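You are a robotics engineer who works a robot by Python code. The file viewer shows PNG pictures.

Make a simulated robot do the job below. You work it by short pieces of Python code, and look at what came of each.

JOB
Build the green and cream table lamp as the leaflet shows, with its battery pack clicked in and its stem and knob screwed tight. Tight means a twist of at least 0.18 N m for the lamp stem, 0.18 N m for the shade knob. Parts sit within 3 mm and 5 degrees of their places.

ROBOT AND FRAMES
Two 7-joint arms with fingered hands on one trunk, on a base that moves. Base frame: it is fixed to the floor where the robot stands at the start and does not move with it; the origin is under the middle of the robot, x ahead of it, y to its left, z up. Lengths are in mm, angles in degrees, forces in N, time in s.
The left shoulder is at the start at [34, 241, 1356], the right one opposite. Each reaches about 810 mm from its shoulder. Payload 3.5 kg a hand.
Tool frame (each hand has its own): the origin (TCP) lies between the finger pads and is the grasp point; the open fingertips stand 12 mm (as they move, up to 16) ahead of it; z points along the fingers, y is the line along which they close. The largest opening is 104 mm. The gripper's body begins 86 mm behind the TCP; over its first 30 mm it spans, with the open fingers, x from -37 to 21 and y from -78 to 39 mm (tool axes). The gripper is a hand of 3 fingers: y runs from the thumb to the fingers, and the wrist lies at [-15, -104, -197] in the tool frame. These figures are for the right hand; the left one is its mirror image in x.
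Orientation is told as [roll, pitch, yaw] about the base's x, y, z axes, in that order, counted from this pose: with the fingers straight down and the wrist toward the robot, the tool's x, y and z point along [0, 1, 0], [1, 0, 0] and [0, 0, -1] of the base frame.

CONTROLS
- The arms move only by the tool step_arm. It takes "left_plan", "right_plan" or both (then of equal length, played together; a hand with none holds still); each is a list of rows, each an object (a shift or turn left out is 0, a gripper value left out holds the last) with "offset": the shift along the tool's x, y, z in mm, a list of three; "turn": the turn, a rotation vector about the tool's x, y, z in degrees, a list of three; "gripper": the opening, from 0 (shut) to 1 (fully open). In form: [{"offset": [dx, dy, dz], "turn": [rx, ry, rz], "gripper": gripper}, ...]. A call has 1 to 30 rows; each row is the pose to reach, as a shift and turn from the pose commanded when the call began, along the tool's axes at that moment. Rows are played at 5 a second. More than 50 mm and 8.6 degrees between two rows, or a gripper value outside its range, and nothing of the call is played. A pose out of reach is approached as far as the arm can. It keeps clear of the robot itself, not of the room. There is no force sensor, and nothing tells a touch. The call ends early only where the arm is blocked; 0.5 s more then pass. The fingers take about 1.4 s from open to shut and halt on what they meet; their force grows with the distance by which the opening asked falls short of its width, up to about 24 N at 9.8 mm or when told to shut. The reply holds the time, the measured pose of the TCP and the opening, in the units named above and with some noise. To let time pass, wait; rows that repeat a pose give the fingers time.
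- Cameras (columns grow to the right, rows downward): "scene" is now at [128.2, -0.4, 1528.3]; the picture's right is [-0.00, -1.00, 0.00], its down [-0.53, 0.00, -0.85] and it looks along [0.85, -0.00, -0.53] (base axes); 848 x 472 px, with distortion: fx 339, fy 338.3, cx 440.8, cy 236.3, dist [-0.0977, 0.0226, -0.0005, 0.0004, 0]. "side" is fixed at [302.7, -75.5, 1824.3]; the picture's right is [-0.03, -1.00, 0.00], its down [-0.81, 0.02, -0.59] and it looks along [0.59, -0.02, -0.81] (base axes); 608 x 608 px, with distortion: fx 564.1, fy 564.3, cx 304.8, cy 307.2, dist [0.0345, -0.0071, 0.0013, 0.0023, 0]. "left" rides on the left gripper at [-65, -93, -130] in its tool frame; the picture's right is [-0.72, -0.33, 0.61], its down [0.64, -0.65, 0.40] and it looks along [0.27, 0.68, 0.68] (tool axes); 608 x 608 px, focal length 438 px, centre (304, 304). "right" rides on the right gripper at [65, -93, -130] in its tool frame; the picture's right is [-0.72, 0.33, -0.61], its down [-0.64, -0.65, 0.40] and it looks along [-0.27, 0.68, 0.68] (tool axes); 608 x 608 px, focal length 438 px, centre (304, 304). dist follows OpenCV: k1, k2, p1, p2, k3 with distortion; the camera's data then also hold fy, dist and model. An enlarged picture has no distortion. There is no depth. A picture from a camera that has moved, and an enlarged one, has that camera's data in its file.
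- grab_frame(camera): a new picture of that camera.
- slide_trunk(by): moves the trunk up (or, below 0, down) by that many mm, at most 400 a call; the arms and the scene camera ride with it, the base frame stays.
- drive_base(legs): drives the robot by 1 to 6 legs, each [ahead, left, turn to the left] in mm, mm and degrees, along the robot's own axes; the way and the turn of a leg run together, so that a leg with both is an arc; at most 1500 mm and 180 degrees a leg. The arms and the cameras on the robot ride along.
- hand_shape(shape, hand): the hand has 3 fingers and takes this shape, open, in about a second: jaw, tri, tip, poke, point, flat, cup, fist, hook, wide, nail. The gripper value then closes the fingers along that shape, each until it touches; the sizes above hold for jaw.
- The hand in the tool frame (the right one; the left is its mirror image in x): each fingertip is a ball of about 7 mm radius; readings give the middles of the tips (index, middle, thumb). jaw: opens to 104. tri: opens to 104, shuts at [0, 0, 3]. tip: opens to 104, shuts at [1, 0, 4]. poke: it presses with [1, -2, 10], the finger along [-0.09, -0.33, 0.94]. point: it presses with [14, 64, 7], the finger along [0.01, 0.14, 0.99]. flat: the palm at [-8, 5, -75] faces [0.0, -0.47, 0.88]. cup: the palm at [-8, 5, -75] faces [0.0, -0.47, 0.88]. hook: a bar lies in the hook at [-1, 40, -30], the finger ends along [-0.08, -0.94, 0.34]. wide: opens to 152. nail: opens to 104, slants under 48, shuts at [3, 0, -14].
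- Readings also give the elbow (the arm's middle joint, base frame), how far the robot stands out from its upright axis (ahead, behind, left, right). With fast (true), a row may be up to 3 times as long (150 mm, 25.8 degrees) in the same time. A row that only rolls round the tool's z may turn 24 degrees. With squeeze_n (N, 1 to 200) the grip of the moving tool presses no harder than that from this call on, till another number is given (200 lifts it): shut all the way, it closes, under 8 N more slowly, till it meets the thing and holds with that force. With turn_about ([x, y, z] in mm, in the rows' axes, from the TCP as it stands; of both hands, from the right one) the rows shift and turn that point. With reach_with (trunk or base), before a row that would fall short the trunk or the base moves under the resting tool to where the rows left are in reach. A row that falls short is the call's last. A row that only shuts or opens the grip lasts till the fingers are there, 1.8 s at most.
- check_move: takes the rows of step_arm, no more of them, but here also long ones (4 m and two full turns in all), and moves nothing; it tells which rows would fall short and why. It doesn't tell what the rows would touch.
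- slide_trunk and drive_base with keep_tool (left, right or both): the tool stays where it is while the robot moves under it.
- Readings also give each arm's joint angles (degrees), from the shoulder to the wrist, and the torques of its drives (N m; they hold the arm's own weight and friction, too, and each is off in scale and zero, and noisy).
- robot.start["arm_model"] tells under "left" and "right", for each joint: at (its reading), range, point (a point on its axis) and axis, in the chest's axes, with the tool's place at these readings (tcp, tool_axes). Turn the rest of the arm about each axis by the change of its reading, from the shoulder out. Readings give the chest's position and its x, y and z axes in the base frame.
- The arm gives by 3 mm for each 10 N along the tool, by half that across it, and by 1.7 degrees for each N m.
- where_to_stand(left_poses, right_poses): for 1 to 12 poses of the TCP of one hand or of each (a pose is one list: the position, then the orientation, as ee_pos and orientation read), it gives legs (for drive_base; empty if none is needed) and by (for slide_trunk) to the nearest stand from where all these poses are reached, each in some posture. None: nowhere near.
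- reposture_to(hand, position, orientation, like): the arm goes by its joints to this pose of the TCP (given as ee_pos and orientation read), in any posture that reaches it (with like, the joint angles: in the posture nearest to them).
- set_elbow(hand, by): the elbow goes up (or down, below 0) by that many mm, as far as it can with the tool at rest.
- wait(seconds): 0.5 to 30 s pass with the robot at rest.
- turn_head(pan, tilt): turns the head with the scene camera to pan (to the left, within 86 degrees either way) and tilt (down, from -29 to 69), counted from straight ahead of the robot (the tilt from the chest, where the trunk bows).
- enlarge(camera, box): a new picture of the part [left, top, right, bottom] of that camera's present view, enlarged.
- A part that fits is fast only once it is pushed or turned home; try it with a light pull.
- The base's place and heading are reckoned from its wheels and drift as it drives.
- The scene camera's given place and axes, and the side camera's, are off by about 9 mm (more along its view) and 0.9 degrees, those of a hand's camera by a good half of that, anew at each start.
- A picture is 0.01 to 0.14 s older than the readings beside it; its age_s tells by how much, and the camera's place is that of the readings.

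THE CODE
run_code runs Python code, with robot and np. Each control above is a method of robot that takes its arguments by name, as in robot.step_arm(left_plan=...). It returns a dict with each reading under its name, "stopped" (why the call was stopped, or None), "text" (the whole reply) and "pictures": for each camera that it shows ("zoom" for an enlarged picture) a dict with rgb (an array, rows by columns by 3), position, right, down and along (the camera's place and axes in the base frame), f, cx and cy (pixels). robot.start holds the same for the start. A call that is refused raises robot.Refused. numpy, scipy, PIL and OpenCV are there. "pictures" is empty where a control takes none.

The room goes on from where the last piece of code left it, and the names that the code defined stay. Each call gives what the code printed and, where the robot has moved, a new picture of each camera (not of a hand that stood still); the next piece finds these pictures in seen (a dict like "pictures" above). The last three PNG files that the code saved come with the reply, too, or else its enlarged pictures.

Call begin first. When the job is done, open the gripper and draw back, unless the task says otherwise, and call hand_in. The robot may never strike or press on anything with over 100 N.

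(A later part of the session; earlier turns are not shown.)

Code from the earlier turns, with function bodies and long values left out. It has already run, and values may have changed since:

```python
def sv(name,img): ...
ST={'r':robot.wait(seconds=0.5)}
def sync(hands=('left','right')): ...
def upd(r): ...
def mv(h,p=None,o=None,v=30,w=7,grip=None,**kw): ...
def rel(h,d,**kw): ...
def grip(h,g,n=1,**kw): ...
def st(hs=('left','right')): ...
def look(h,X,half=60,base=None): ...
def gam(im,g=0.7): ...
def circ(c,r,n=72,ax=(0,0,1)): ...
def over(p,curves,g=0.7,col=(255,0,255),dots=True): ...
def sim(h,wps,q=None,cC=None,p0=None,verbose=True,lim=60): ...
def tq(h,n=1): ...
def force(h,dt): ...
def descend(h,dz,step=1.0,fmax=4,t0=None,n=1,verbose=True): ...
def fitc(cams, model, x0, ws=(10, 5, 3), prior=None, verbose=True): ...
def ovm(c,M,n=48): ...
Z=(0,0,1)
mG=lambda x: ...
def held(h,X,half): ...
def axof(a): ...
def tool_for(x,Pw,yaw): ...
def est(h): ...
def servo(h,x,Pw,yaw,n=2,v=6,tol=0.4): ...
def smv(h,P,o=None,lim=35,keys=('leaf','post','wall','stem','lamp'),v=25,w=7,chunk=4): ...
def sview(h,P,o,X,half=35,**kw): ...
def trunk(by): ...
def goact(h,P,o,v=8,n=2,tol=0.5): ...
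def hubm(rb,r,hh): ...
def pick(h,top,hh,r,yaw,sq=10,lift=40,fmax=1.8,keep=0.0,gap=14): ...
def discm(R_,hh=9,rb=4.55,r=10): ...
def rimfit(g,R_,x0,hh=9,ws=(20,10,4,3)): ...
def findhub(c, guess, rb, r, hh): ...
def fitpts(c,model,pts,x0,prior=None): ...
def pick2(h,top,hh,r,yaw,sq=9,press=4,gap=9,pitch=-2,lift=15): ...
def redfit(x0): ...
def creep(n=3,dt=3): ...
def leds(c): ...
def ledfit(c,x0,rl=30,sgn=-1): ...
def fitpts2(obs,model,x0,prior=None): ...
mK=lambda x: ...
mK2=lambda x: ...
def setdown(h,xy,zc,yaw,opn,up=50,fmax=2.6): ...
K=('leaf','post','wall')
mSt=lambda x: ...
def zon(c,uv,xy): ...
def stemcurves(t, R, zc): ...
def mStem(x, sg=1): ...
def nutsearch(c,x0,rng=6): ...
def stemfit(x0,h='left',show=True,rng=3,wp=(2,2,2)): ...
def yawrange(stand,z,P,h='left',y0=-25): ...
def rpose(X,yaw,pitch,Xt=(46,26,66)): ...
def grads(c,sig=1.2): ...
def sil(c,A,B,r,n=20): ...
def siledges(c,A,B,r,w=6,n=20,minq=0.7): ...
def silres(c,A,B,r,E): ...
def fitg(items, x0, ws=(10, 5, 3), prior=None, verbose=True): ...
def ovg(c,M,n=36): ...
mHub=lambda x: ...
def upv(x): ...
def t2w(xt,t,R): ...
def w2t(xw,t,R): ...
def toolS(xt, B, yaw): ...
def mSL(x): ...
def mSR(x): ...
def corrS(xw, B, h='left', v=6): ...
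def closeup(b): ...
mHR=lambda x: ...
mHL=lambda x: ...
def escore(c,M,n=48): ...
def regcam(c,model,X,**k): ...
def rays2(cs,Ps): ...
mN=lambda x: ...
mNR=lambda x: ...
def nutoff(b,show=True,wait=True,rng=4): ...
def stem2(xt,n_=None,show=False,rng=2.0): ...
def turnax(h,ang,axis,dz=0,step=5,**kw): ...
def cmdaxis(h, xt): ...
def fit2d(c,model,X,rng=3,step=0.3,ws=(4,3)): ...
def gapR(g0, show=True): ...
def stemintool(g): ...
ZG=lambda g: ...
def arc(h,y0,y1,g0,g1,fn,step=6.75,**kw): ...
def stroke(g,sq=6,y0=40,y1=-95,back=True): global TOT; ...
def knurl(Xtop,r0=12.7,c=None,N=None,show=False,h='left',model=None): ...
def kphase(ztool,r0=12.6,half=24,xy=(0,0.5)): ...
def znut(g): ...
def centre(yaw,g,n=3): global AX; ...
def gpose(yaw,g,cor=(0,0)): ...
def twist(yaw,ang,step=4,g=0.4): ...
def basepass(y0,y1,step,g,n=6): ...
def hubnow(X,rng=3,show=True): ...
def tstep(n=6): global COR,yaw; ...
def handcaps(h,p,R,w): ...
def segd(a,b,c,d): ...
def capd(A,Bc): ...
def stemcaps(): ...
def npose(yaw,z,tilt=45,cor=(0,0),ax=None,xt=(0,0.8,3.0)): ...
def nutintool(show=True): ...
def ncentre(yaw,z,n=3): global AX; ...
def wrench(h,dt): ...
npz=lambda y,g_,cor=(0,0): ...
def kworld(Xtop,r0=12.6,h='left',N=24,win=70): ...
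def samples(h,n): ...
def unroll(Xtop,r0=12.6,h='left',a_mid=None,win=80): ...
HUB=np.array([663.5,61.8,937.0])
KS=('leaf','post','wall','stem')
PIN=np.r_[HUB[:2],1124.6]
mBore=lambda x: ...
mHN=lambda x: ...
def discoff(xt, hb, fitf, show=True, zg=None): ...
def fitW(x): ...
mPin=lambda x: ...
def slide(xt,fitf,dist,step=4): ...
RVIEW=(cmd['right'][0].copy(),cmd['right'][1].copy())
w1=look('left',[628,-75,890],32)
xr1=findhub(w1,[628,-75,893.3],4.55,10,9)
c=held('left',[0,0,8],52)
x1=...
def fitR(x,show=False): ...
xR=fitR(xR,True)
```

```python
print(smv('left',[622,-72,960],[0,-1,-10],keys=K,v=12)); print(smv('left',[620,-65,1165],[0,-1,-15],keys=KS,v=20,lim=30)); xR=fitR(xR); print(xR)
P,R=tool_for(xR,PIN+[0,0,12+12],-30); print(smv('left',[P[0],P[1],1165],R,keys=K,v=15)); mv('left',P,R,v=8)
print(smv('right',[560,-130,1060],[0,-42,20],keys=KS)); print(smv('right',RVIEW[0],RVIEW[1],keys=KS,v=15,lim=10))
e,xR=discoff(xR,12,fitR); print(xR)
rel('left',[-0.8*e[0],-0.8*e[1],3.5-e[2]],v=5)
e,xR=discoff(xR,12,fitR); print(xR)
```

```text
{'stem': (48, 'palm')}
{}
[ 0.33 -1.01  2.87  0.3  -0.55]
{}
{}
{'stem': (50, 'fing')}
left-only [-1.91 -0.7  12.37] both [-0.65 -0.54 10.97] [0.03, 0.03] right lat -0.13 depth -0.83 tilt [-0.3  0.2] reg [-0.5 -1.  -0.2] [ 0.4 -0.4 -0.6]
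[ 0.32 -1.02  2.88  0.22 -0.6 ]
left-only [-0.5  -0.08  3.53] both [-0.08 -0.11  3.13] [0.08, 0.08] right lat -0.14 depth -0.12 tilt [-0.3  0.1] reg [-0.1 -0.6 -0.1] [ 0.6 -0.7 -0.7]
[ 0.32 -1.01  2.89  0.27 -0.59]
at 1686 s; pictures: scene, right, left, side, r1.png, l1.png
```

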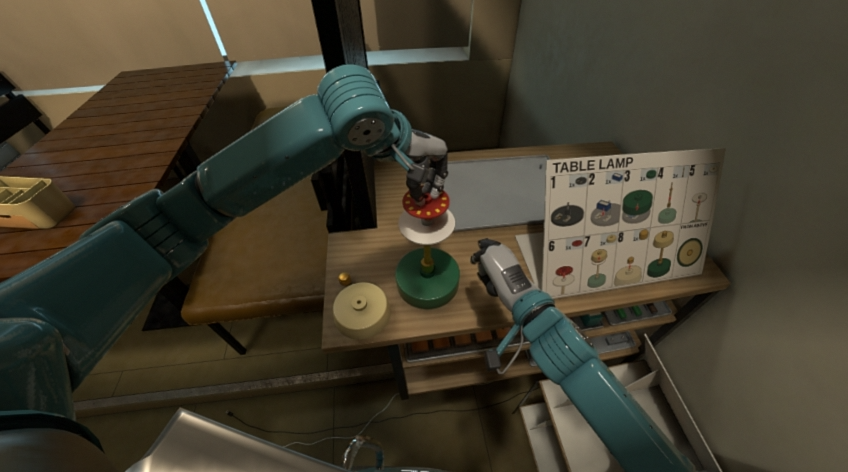

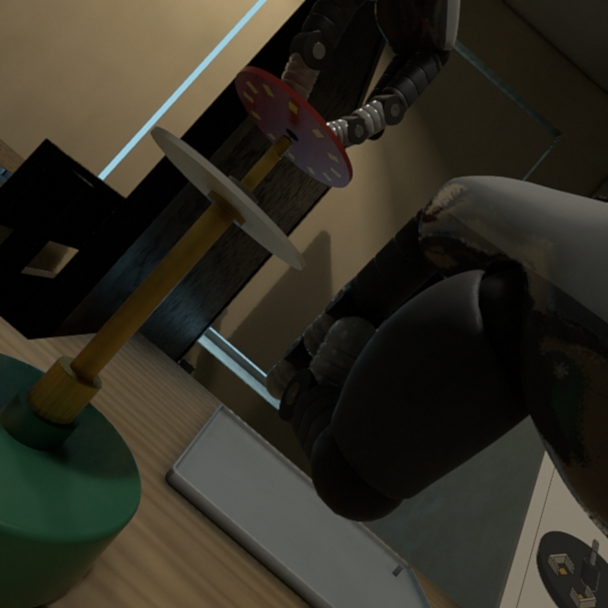

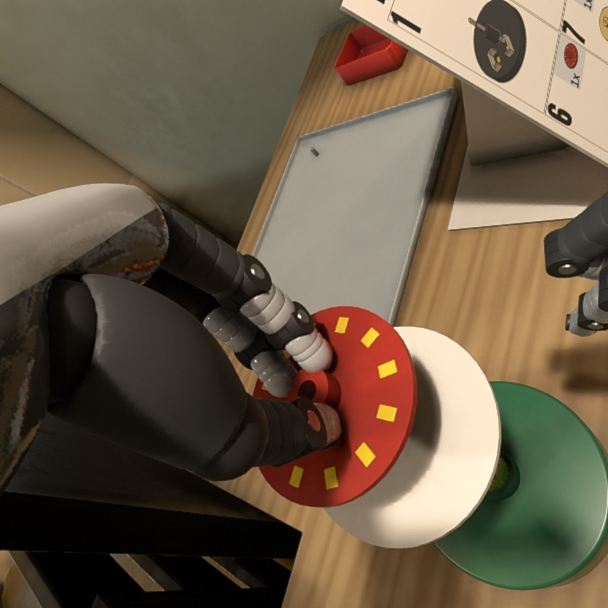

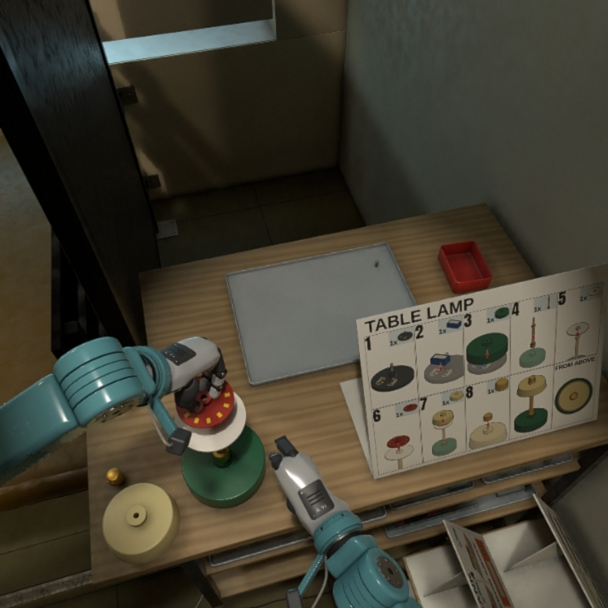

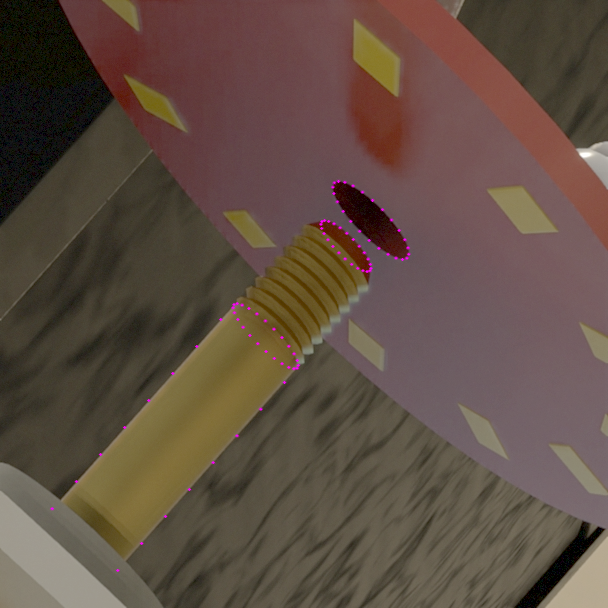

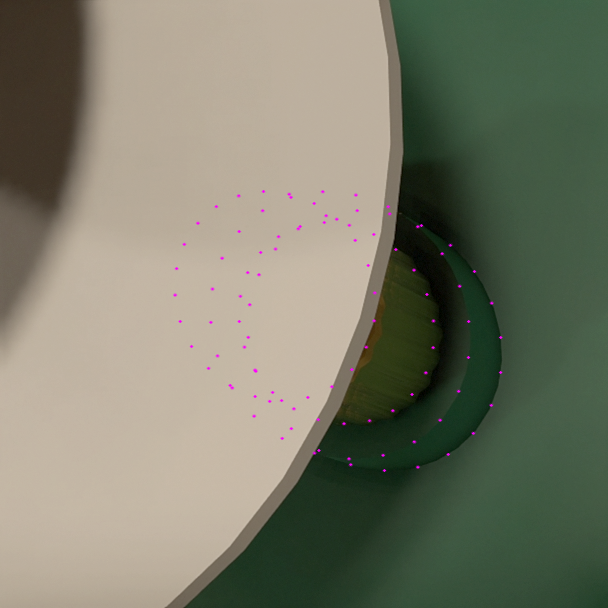

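```python
x0=xR.copy(); T0=tq('left',3); ok=True
for i in range(7):
    rel('left',[0,0,-1.0]); xR=fitR(xR); F=force('left',tq('left',2)-T0); print(i,np.round(xR-x0,2),np.round(F,1),np.round(est('left')[0],1))
    if np.abs(xR-x0)[:3].max()>0.6 or np.abs(xR-x0)[3:].max()>1.5 or -F[2]>2: ok=False; break
if ok:
    xR,dn=slide(xR,fitR,28)
    if dn>=28: t0,F=descend('left',9,step=1,fmax=2.5,n=3); xR=fitR(xR); print(xR)
sv('r1.png',gam(look('right',PIN+[0,0,-30],45)['rgb'],0.5))
```

```text
0 [-0.03 -0.04 -0.03  0.09 -0.21] [-0.4  0.5  0.6] [ 663.9   61.2 1143. ]
1 [ 0.01  0.    0.01 -0.16 -0.02] [-0.2  0.  -0. ] [ 662.9   61.5 1141.9]
2 [ 0.03  0.01  0.05 -0.12 -0.06] [-0.4  0.4  0.5] [ 662.5   61.7 1140.2]
3 [-0.01 -0.01 -0.01 -0.02 -0.01] [-0.6  0.3  0.4] [ 662.8   61.6 1140.1]
4 [ 0.02  0.03  0.05 -0.06 -0.04] [0.1 0.3 0. ] [ 662.4   61.4 1139.5]
5 [-0.02 -0.02 -0.02  0.07 -0.1 ] [-0.2  0.  -0.2] [ 662.8   61.4 1138.3]
6 [ 0.04  0.02  0.06 -0.1  -0.02] [-1.1  1.   1.4] [ 662.9   60.7 1137.1]
4 [-0.03  0.   -0.03  0.11  0.01] [ 663.6   60.8 1133.4]
8 [-0.01  0.05  0.04  0.   -0.03] [ 663.6   60.3 1128.4]
12 [-0.04  0.06  0.05  0.02  0.09] [ 662.9   62.4 1123.7]
16 [ 0.06 -0.03 -0.02 -0.06 -0.19] [ 663.    61.5 1120.6]
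20 [ 0.06 -0.   -0.03 -0.12 -0.17] [ 663.2   61.4 1117.2]
24 [0.02 0.05 0.07 0.26 0.3 ] [ 663.7   60.6 1113.7]
28 [ 0.04  0.07  0.19 -0.02 -0.02] [ 663.1   60.6 1109.3]
1 cmd z 1108.0 at [ 663.32   61.91 1108.36] F [-0.17  0.05  0.08]
2 cmd z 1107.0 at [ 663.79   61.47 1107.65] F [-0.35  0.18  0.24]
3 cmd z 1106.0 at [ 663.15   61.34 1106.23] F [-0.1   0.04 -0.02]
4 cmd z 1105.0 at [ 663.29   61.71 1105.39] F [-0.37  0.17  0.19]
5 cmd z 1104.0 at [ 663.09   61.32 1104.52] F [-0.56  0.27  0.34]
6 cmd z 1103.0 at [ 663.64   61.66 1104.13] F [ 0.74  0.27 -1.25]
7 cmd z 1102.0 at [ 663.36   61.29 1104.02] F [-0.32  0.12 -2.3 ]
8 cmd z 1101.0 at [ 663.41   61.71 1103.66] F [ 0.18 -0.16 -4.11]
[ 0.27 -0.83  2.63 -0.09 -0.39]
at 1712 s; pictures: scene, left, side, r1.png
```

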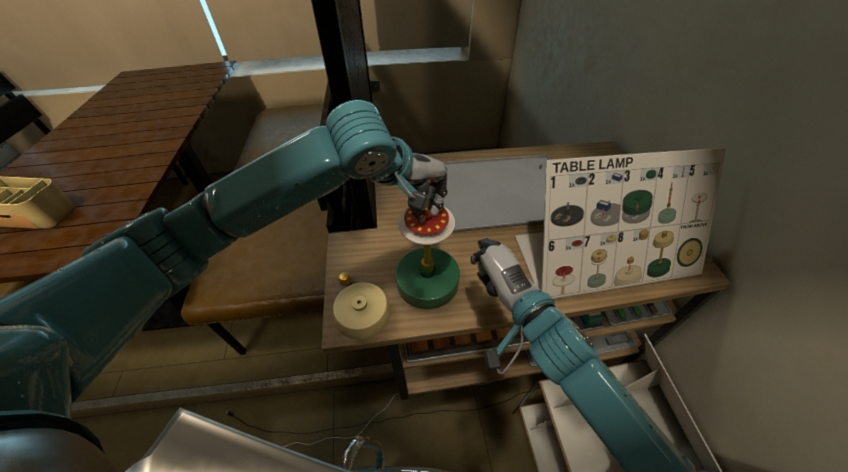

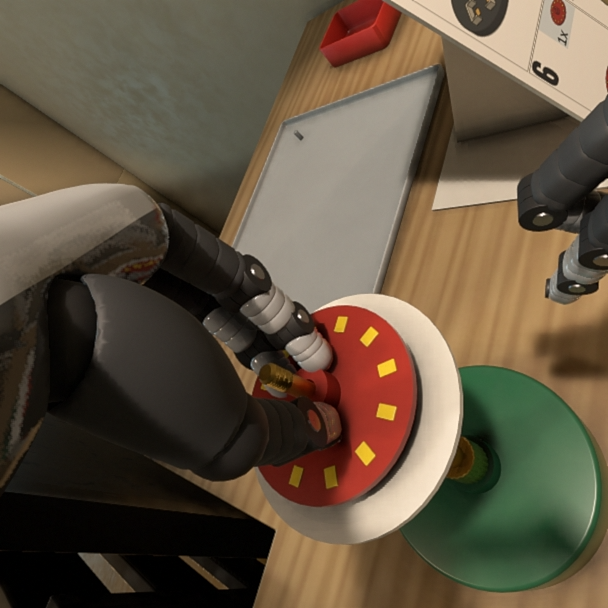

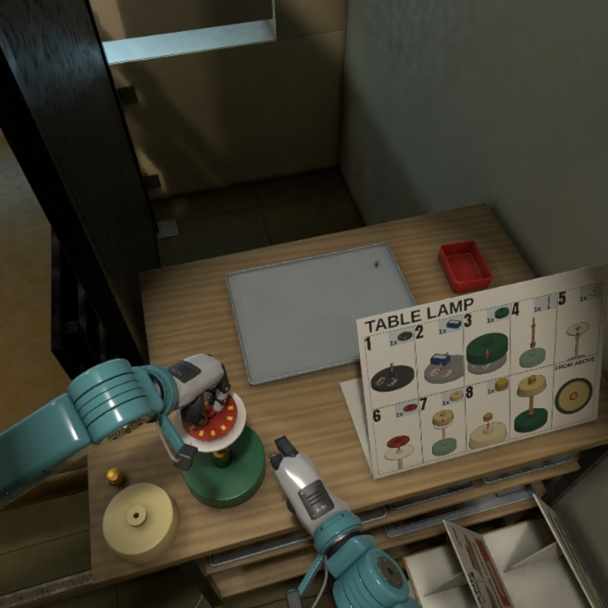

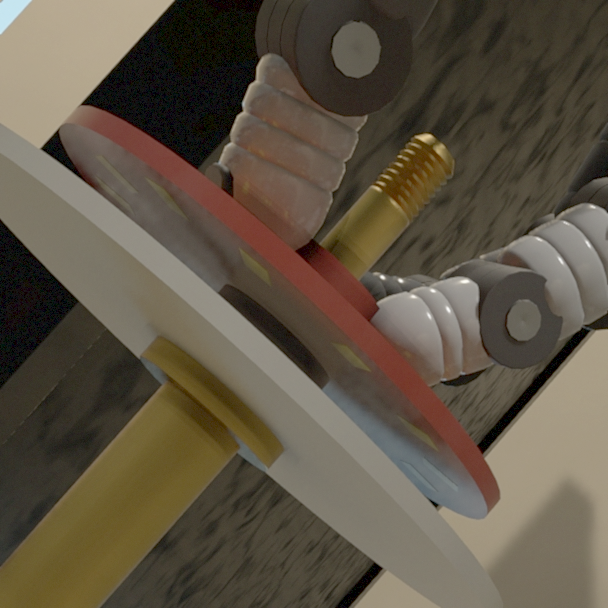

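```python
rel('left',[0,0,1.8]); grip('left',0.3); rel('left',[0,0,12],v=4); rel('left',[0,0,50],v=15)
sv('r1.png',gam(look('right',PIN+[0,0,-30],55)['rgb'],0.5))
sim('left',[([590,195,1165],[0,0,-30]),([565,198,1010],[0,0,-30]),([578,192,929],[0,0,-30])],lim=100)
print(smv('left',[590,195,1165],[0,0,-30],keys=KS)); grip('left',0.55); print(smv('left',[565,198,1010],[0,0,-30],keys=KS)); robot.wait(seconds=0.5)
w1=look('left',[578,193,922],36); xs1=findhub(w1,[578,193,927],4.55,15,10); sv('l1.png',ovm(w1,mG(np.r_[xs1,4.55,15,10]),24)); st(('left',))
w2=look('left',xs1-[0,0,20],75); sv('l2.png',gam(w2['rgb']))
```

```text
[590, 195, 1165] q [41, 67, -34, 130, 61, -75, 32] elb [357.0, 484.0, 1287.0] e 0.0 {'stem': (84, 'fing')}
[565, 198, 1010] q [19, 65, -43, 124, 37, -54, 36] elb [317.0, 486.0, 1245.0] e 0.0 {'stem': (49, 'fing')}
[578, 192, 929] q [17, 56, -47, 110, 29, -45, 32] elb [316.0, 459.0, 1201.0] e 0.0 {'table': (87, 'fing'), 'lamp': (60, 'fing'), 'pshade': (43, 'fing'), 'stem': (48, 'fing')}
{}
{'stem': (51, 'fing')}
fit [574.77, 191.07, 925.83] n [[90, 90, 40]] med 0.02
left [ 564.1  198.4 1009.6] [  0.3  -0.5 -29.9] open 55.2 q [ 19.9  66.3 -44.  125.   35.7 -53.2  37.4] elb [ 316.   488.4 1244.4] err [-0.9  0.4 -0.4]
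base [137.9, 4.4, -10.0] chest [148.4, 1.1, 1375.5] out [502.0, 240.0, 583.0, 364.0] t 1722.3
at 1723 s; pictures: scene, left, side, r1.png, l1.png, l2.png
```

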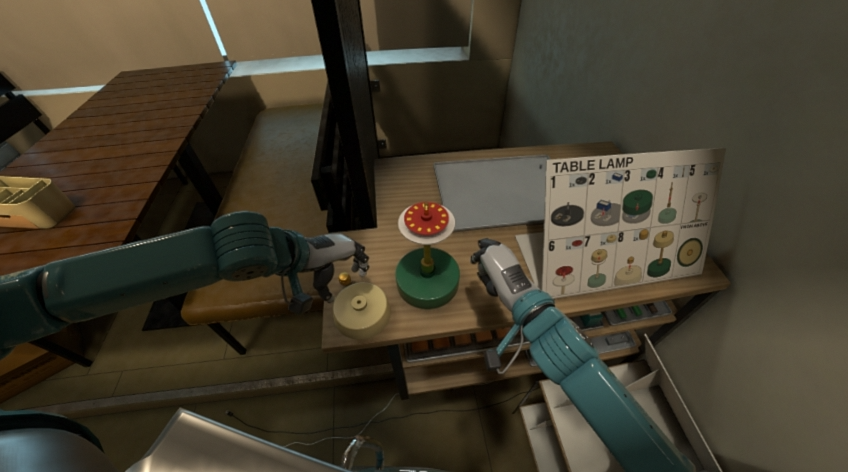

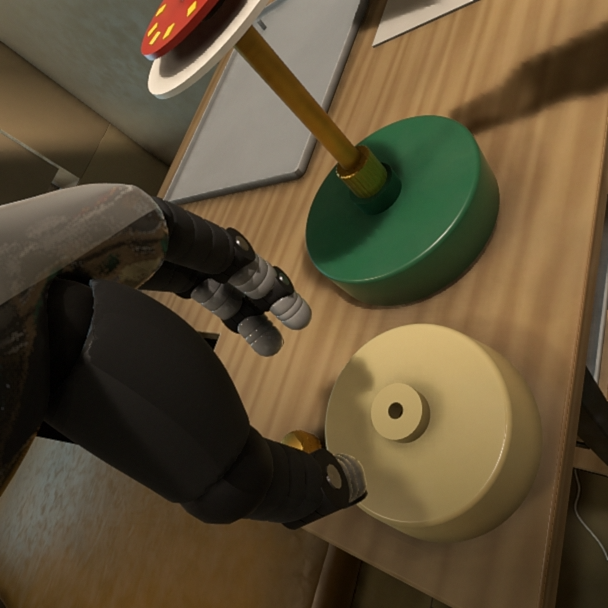

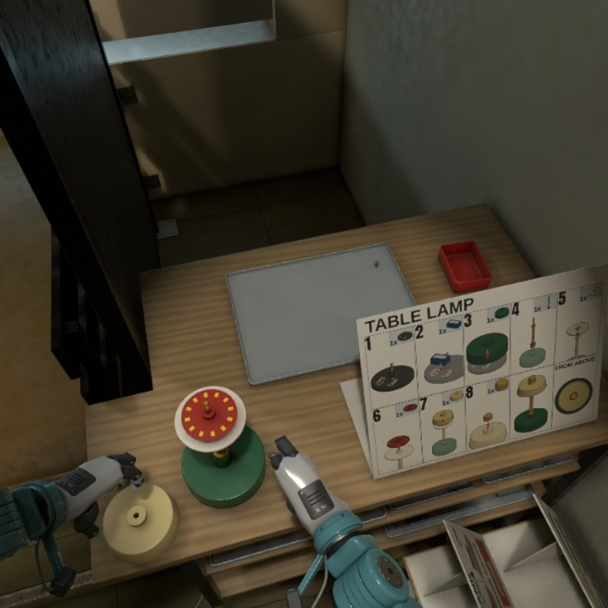

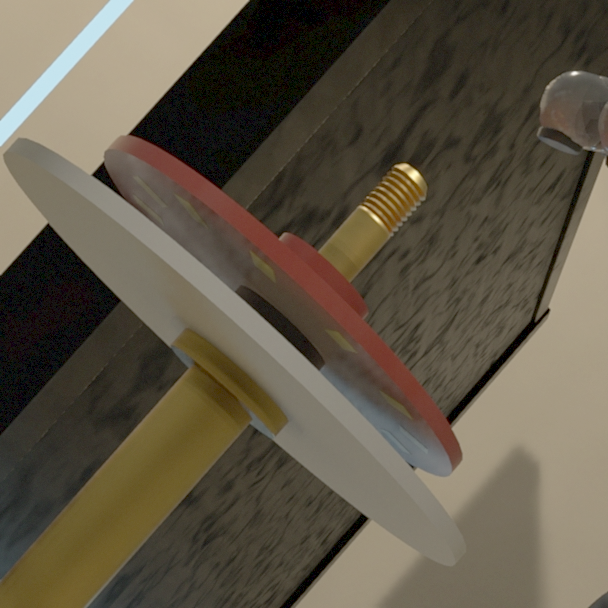

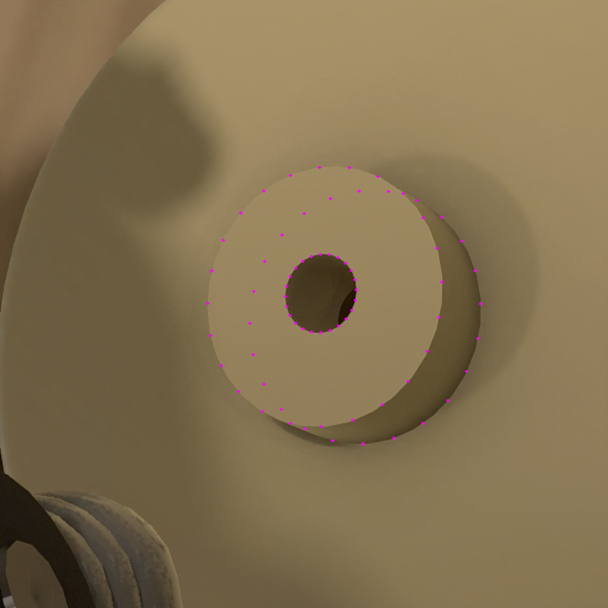

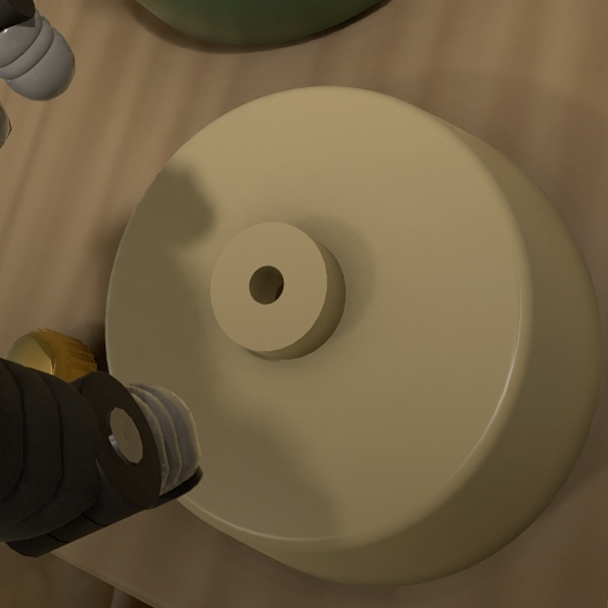

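```python
mSh=lambda y:[(xs1-[0,0,y[0]],y[1],Z,'far'),(xs1-[0,0,y[2]],y[3],Z,'near')]
y0=fitpts(w2,mSh,[[(330,86),(400,100),(230,110),(150,190),(108,290),(112,370)],[(590,270),(601,350),(575,460),(500,545),(400,585),(330,575)]],[11,52,44,58])
ys=fitc([w2],mSh,y0,ws=(4,3)); sv('l2.png',ovm(w2,mSh(ys),48))
upd(robot.set_elbow(hand='left',by=-50)); sync(('left',))
pick2('left',xs1,10,15,-30,sq=9,press=3,pitch=-1,gap=9)
def mShade(x):
    u=axof(x[3:5]); return [(x[:3],4.55,u,None),(x[:3],15,u,None),(x[:3]-10*u,15,u,'near'),(x[:3]-ys[0]*u,ys[1],u,'far'),(x[:3]-ys[2]*u,ys[3],u,'near')]
def fitS(x,show=False,ws=(5,3)):
    c=held('left',[0,0,22],70); y=fitc([c],mShade,x,ws=ws,verbose=False)
    if show: print(np.round(y,2)); sv('c.png',ovm(c,mShade(y),36))
    return y
xS=fitS(np.array([0.5,-1,1.3,1,0]),True,(10,6,3)); robot.wait(seconds=3); xS=fitS(xS,True)
```

```text
pts fit [12.4, 54.94, 46.8, 59.29] 3.1
fit [10.89, 54.25, 45.73, 59.94] n [[35, 38]] med 0.2
touch [574.77 191.07 924.83] [575.4  192.12 927.77] [ 1.02 -0.98 -4.69]
21.6 [[-9.3, 18.1, 4.7], [8.8, 19.0, 3.9], [1.3, -19.2, 2.9]] [ 1.01 -0.74 -4.64]
21.5 [[-8.7, 17.5, 4.3], [8.8, 19.0, 3.9], [0.3, -18.9, 3.6]]
[ 0.24 -0.63  1.28  0.21  1.44]
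[ 0.59 -0.56  1.31  0.22  1.12]
at 1744 s; pictures: scene, left, side, l2.png, c.png
```

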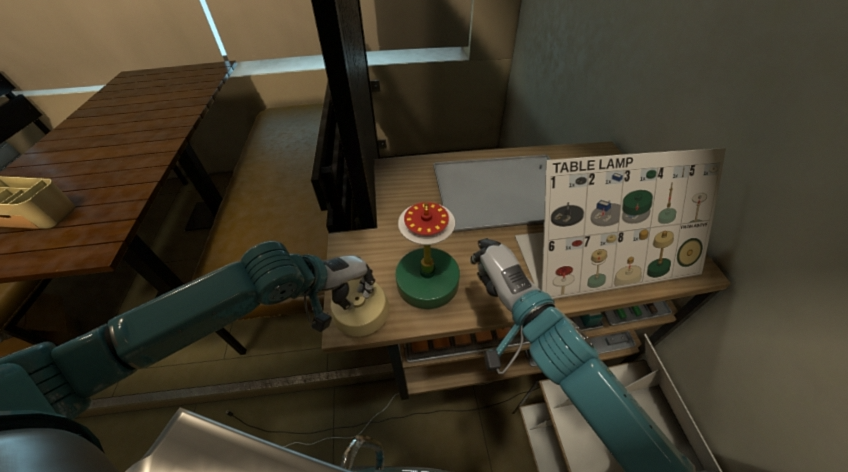

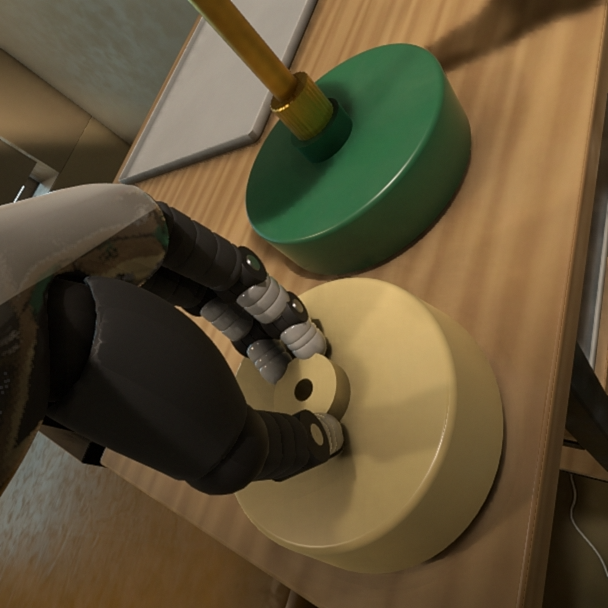

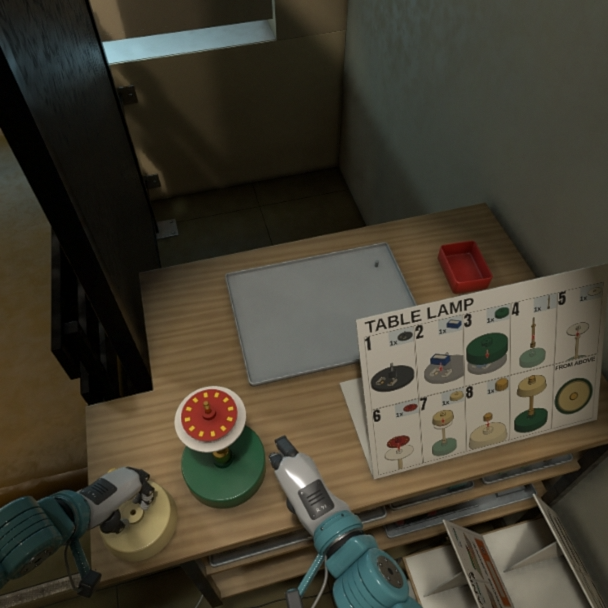

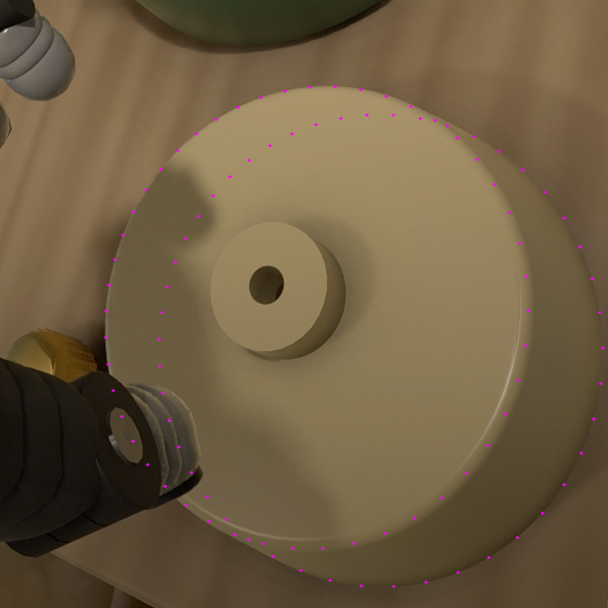

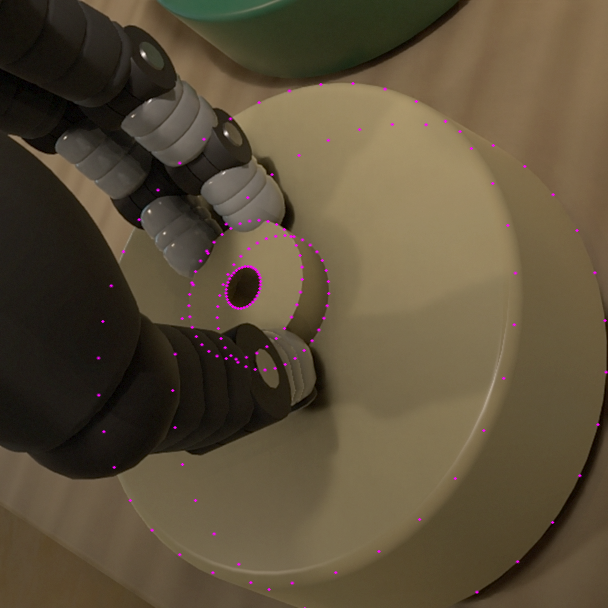

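```python
print(smv('left',[580,200,1000],[0,-1,-30],keys=K,v=12)); print(smv('left',[600,200,1195],[0,-1,-30],keys=K,v=20)); xS=fitS(xS); print(xS)
P,R=tool_for(xS,PIN+[0,0,13+11],-30); print(smv('left',[P[0],P[1],1195],R,keys=K,v=15)); mv('left',P,R,v=8)
print(smv('right',[622,-30,982],[0,-52,28],keys=K,v=15)); robot.wait(seconds=0.5)
xS=fitS(xS,True)
r1=look('right',PIN+[0,0,-5],30); sv('r1.png',gam(r1['rgb'],0.45)); print(r1['position']); st()
```

```text
{'stem': (43, 'fing')}
{}
[ 0.65 -0.5   1.37  0.35  0.35]
{}
{'table': (79, 'fing'), 'stem': (46, 'fing')}
[ 0.61 -0.47  1.73  0.62 -1.18]
[452.78 -51.91 988.36]
left [ 663.9   59.7 1148.1] [ -0.3  -0.2 -30.3] open 19.7 q [ 51.6  31.6 -41.5 107.6  42.2 -87.4  28.3] elb [ 448.4  337.9 1219.2] err [ 0.29 -1.3  -1.88]
right [621.  -29.1 980.2] [ -0.1 -51.8  28.6] open 0.3 q [  9.    4.9 -36.2  81.  -27.4   5.9  35.3] elb [ 187.5 -259.7 1076.8] err [-1.   0.9 -1.8]
base [137.9, 4.4, -10.0] chest [148.4, 1.1, 1376.0] out [569.0, 240.0, 457.0, 318.0] t 1756.6
at 1757 s; pictures: scene, right, left, side, c.png, r1.png
```

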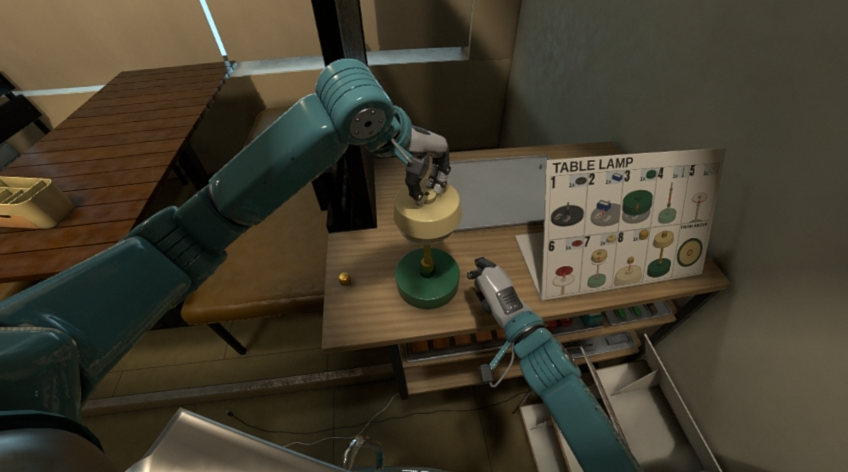

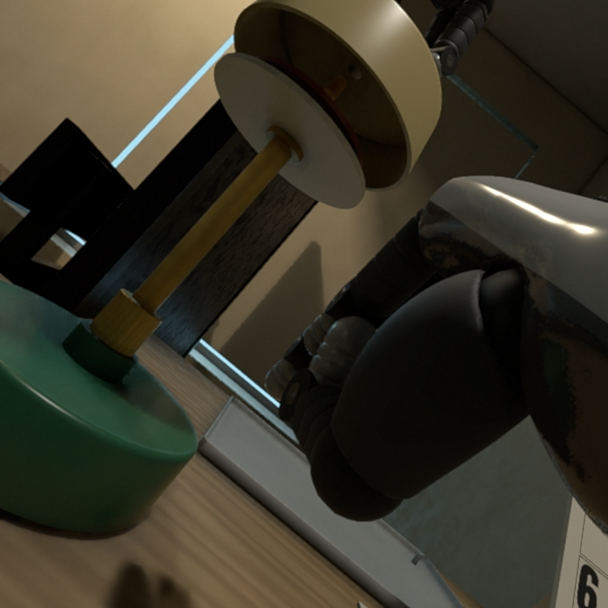

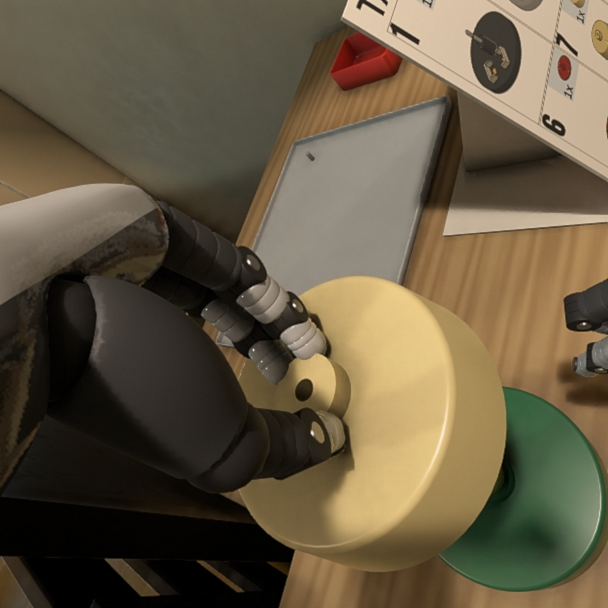

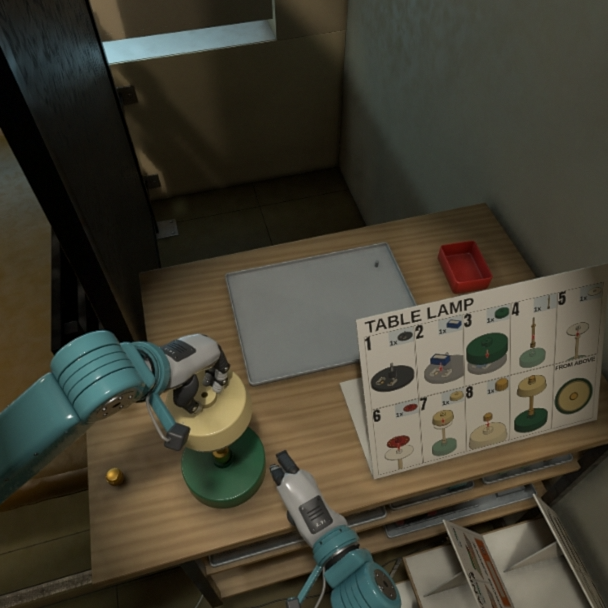

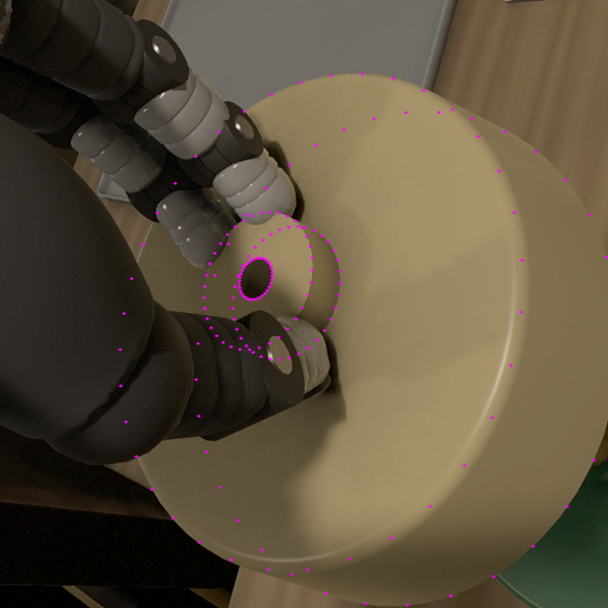

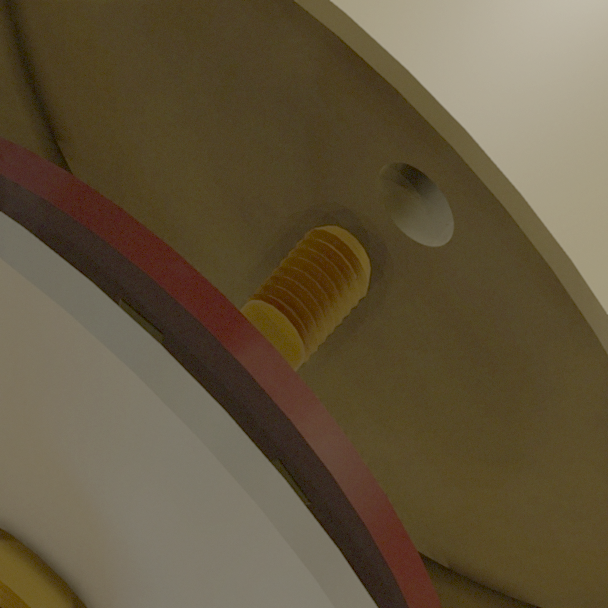

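```python
grip('left',0.0,n=1,squeeze_n=6)
mPin2=lambda x:([(x-[0,0,0.1],3.0,Z,'near'),(x-[0,0,11.2],3.9,Z,'near')],[(x-[0,0,10],x-[0,0,2],3.95)])
mCov=lambda x:([(x-[0,0,55.3],70.0,Z,'near')],[])
def shadeoff(xt,show=True,hb=13):
    robot.wait(seconds=0.5); xt=fitS(xt)
    lz,s1=regcam(look('left',HUB+[-15,0,-30],85),mCov,HUB,rng=2.4,step=0.4)
    t,R=lz['tool']; u=R@axof(xt[3:5]); B0=t+R@xt[:3]-hb*u
    rz,s2=regcam(look('right',PIN+[0,0,0],26),mPin2,PIN,rng=2.8,step=0.3)
    Br=fit2d(rz,mBore,B0,rng=3.2,step=0.3); out=[]
    d=PIN-rz['position']; d[2]=0; d/=np.linalg.norm(d); e=np.cross(Z,d); o=rz['position']; v=Br-o
    for s in (s1,np.array([-0.1,-0.8,0])):
        X,res=rays2([dict(position=lz['position']-s1+s-hb*u),rz],[B0+s,Br]); out.append(o+v*((X-o)@d)/(v@d)-PIN)
    Q=np.mean(out,0)
    print('off',np.round(Q,2),'lat %.2f depth %.2f / %.2f'%(Q@e,out[0]@d,out[1]@d),'left-only',np.round(B0-PIN,1),'tilt',np.round(np.degrees(u[:2]),1),'reg',np.round(s1,1),np.round(s2,1),np.round(xt,2))
    if show: a_=mPin2(PIN); sv('r1.png',over(rz,[circ(C,r,24) for C,r,ax,arc in a_[0]+mBore(Br)[0]]+sil(rz,*a_[1][0],5),g=0.45)); sv('l1.png',ovg(lz,mCov(HUB),72))
    return Q,xt,u
e,xS,u=shadeoff(xS)
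corrS(np.r_[PIN+e,np.degrees(-u[1]),np.degrees(u[0])],PIN+[0,0,3.5],v=5)
e,xS,u=shadeoff(xS)
for i in range(2):
    if np.abs(e[:2]).max()<0.3: break
    rel('left',[-0.6*e[0],-0.6*e[1],0]); e,xS,u=shadeoff(xS)
```

```text
off [ 0.15 -1.26  8.31] lat -1.18 depth -0.73 / -0.20 left-only [ 0.2 -0.7  9.1] tilt [ 0.5 -1.2] reg [-0.9 -0.5 -0.3] [ 0.8 -0.2 -1.1] [ 0.82 -0.58  1.73  1.17  1.07]
off [0.65 0.41 3.58] lat 0.05 depth 0.71 / 0.82 left-only [-0.2  1.1  4.8] tilt [-0.1 -0.1] reg [-0.4 -0.4 -0.2] [ 0.9 -0.2 -1.1] [ 0.53 -0.56  1.64  1.27  1.28]
off [0.58 0.23 3.66] lat -0.08 depth 0.75 / 0.49 left-only [-0.1  0.8  4.5] tilt [ 0.  -0.1] reg [-0.1 -0.1 -0. ] [ 0.8 -0.2 -1.1] [ 0.55 -0.51  1.71  1.28  1.25]
off [ 0.54 -0.27  4.01] lat -0.49 depth 0.49 / 0.21 left-only [-0.3  0.3  4.9] tilt [0.1 1.6] reg [-0.1 -0.1 -0. ] [ 0.8 -0.2 -1.1] [ 0.43 -0.7   1.25  0.48 -0.23]
at 1761 s; pictures: scene, left, side, r1.png, l1.png
```

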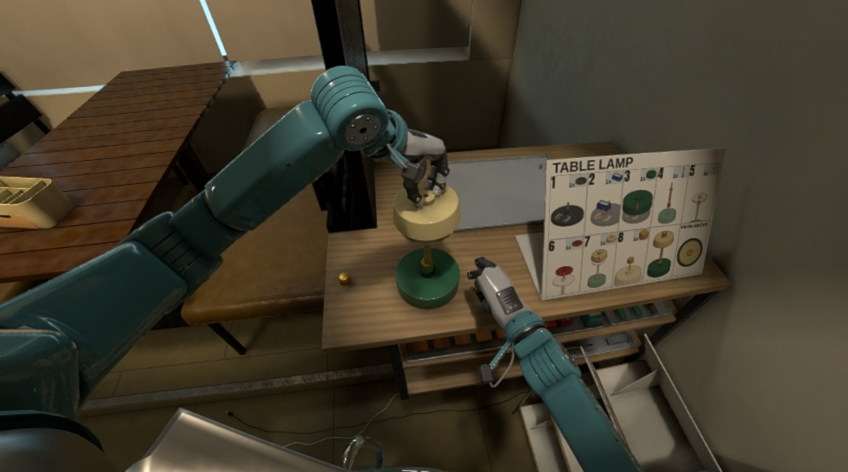

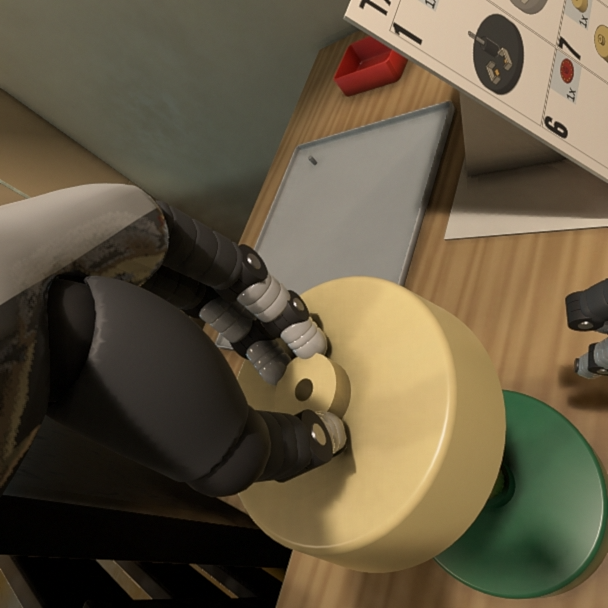

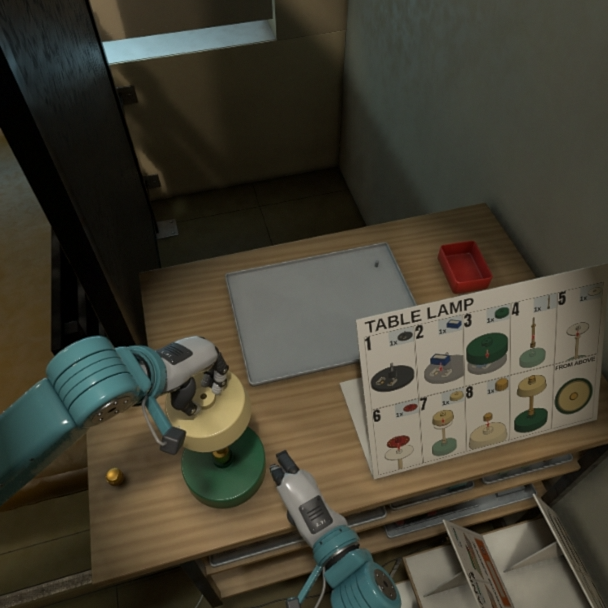

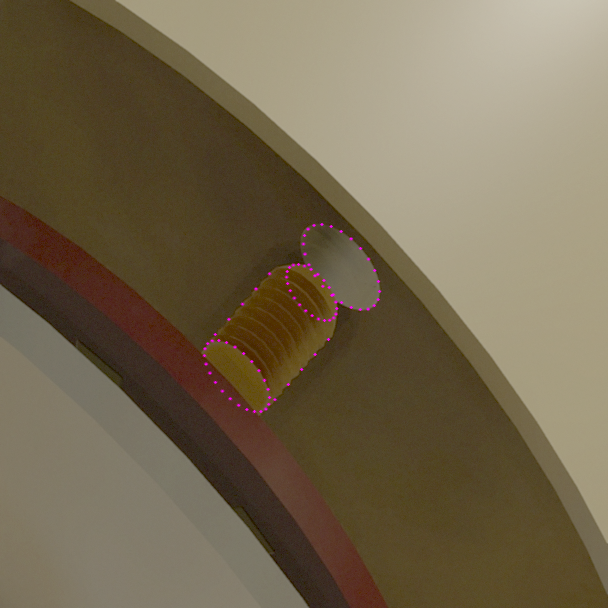

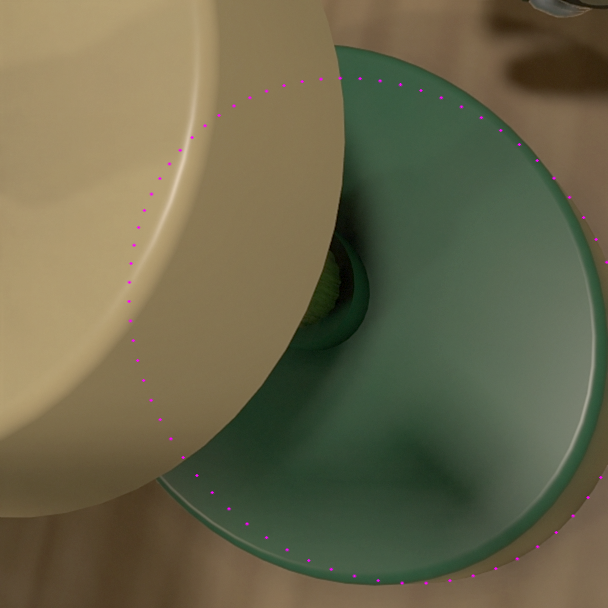

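```python
T0=tq('left',3); x0=xS.copy(); ok=True
for i in range(9):
    d=-0.5*e[:2]*(np.abs(e[:2])>0.2) if (e[2]>0.8 and i<4) else np.zeros(2)
    rel('left',[d[0],d[1],-1.0])
    if i<4: e,xS,u=shadeoff(xS)
    else: xS=fitS(xS)
    F=force('left',tq('left',2)-T0); print('   ',i,np.round(xS-x0,2),np.round(F,1),np.round(est('left')[0],1))
    if -F[2]>2 or np.abs(xS-x0)[3:].max()>3.5: ok=False; break
sv('c.png',gam(held('left',[0,0,5],30)['rgb']))
```

```text
off [ 0.48 -0.18  3.65] lat -0.39 depth 0.32 / 0.35 left-only [-0.2  0.3  4.7] tilt [0.2 1.9] reg [-0.5 -0.  -0.2] [ 0.8 -0.2 -1.1] [ 0.55 -0.68  1.38  0.48 -0.62]
    0 [ 0.12  0.02  0.12  0.   -0.39] [ 0.6 -0.1 -0.6] [ 664.1   61.6 1143.7]
off [-0.42 -0.22  2.38] lat 0.01 depth -0.68 / -0.26 left-only [-0.9  0.7  3.3] tilt [0.2 1.9] reg [-0.7 -0.6 -0.3] [ 0.8 -0.2 -1.1] [ 0.55 -0.72  1.33  0.5  -0.62]
    1 [ 0.11 -0.01  0.07  0.02 -0.38] [0.3 0.1 0.2] [ 662.9   62.2 1142.2]
off [0.83 0.07 1.69] lat -0.33 depth 0.35 / 1.17 left-only [0.6 0.8 2.9] tilt [0.2 1.7] reg [-1.1 -0.8 -0.4] [ 0.8 -0.3 -1.1] [ 0.5  -0.78  1.24  0.47 -0.54]
    2 [ 0.06 -0.08 -0.02 -0.01 -0.31] [0.2 0.1 0.3] [ 664.4   62.3 1141.2]
off [ 0.51 -0.2   0.16] lat -0.41 depth 0.11 / 0.59 left-only [0.2 0.5 1.2] tilt [0.3 1.8] reg [-0.8 -0.6 -0.3] [ 0.8 -0.2 -1.1] [ 0.2  -0.74  1.31  0.59 -0.69]
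    3 [-0.24 -0.03  0.06  0.11 -0.46] [0.1 0.  0. ] [ 664.3   62.2 1140.1]
    4 [ 0.14  0.01  0.02 -0.22  1.01] [ 0.3 -0.1 -0.1] [ 663.3   62.4 1139.3]
    5 [ 0.06 -0.15 -0.23 -0.37  0.89] [ 0.2  0.2 -0.4] [ 663.2   62.8 1137.8]
    6 [ 0.42  0.08  0.02 -0.09 -0.6 ] [-0.1  0.7  0.9] [ 663.1   61.5 1137.7]
    7 [ 0.37  0.05 -0.01 -0.07 -0.08] [ 0.3  0.1 -0.3] [ 663.4   62.3 1136.2]
    8 [-0.03  0.08 -0.06  0.06  0.72] [ 0.5  0.1 -0.2] [ 663.6   62.5 1134.6]
at 1774 s; pictures: scene, left, side, r1.png, l1.png, c.png
```

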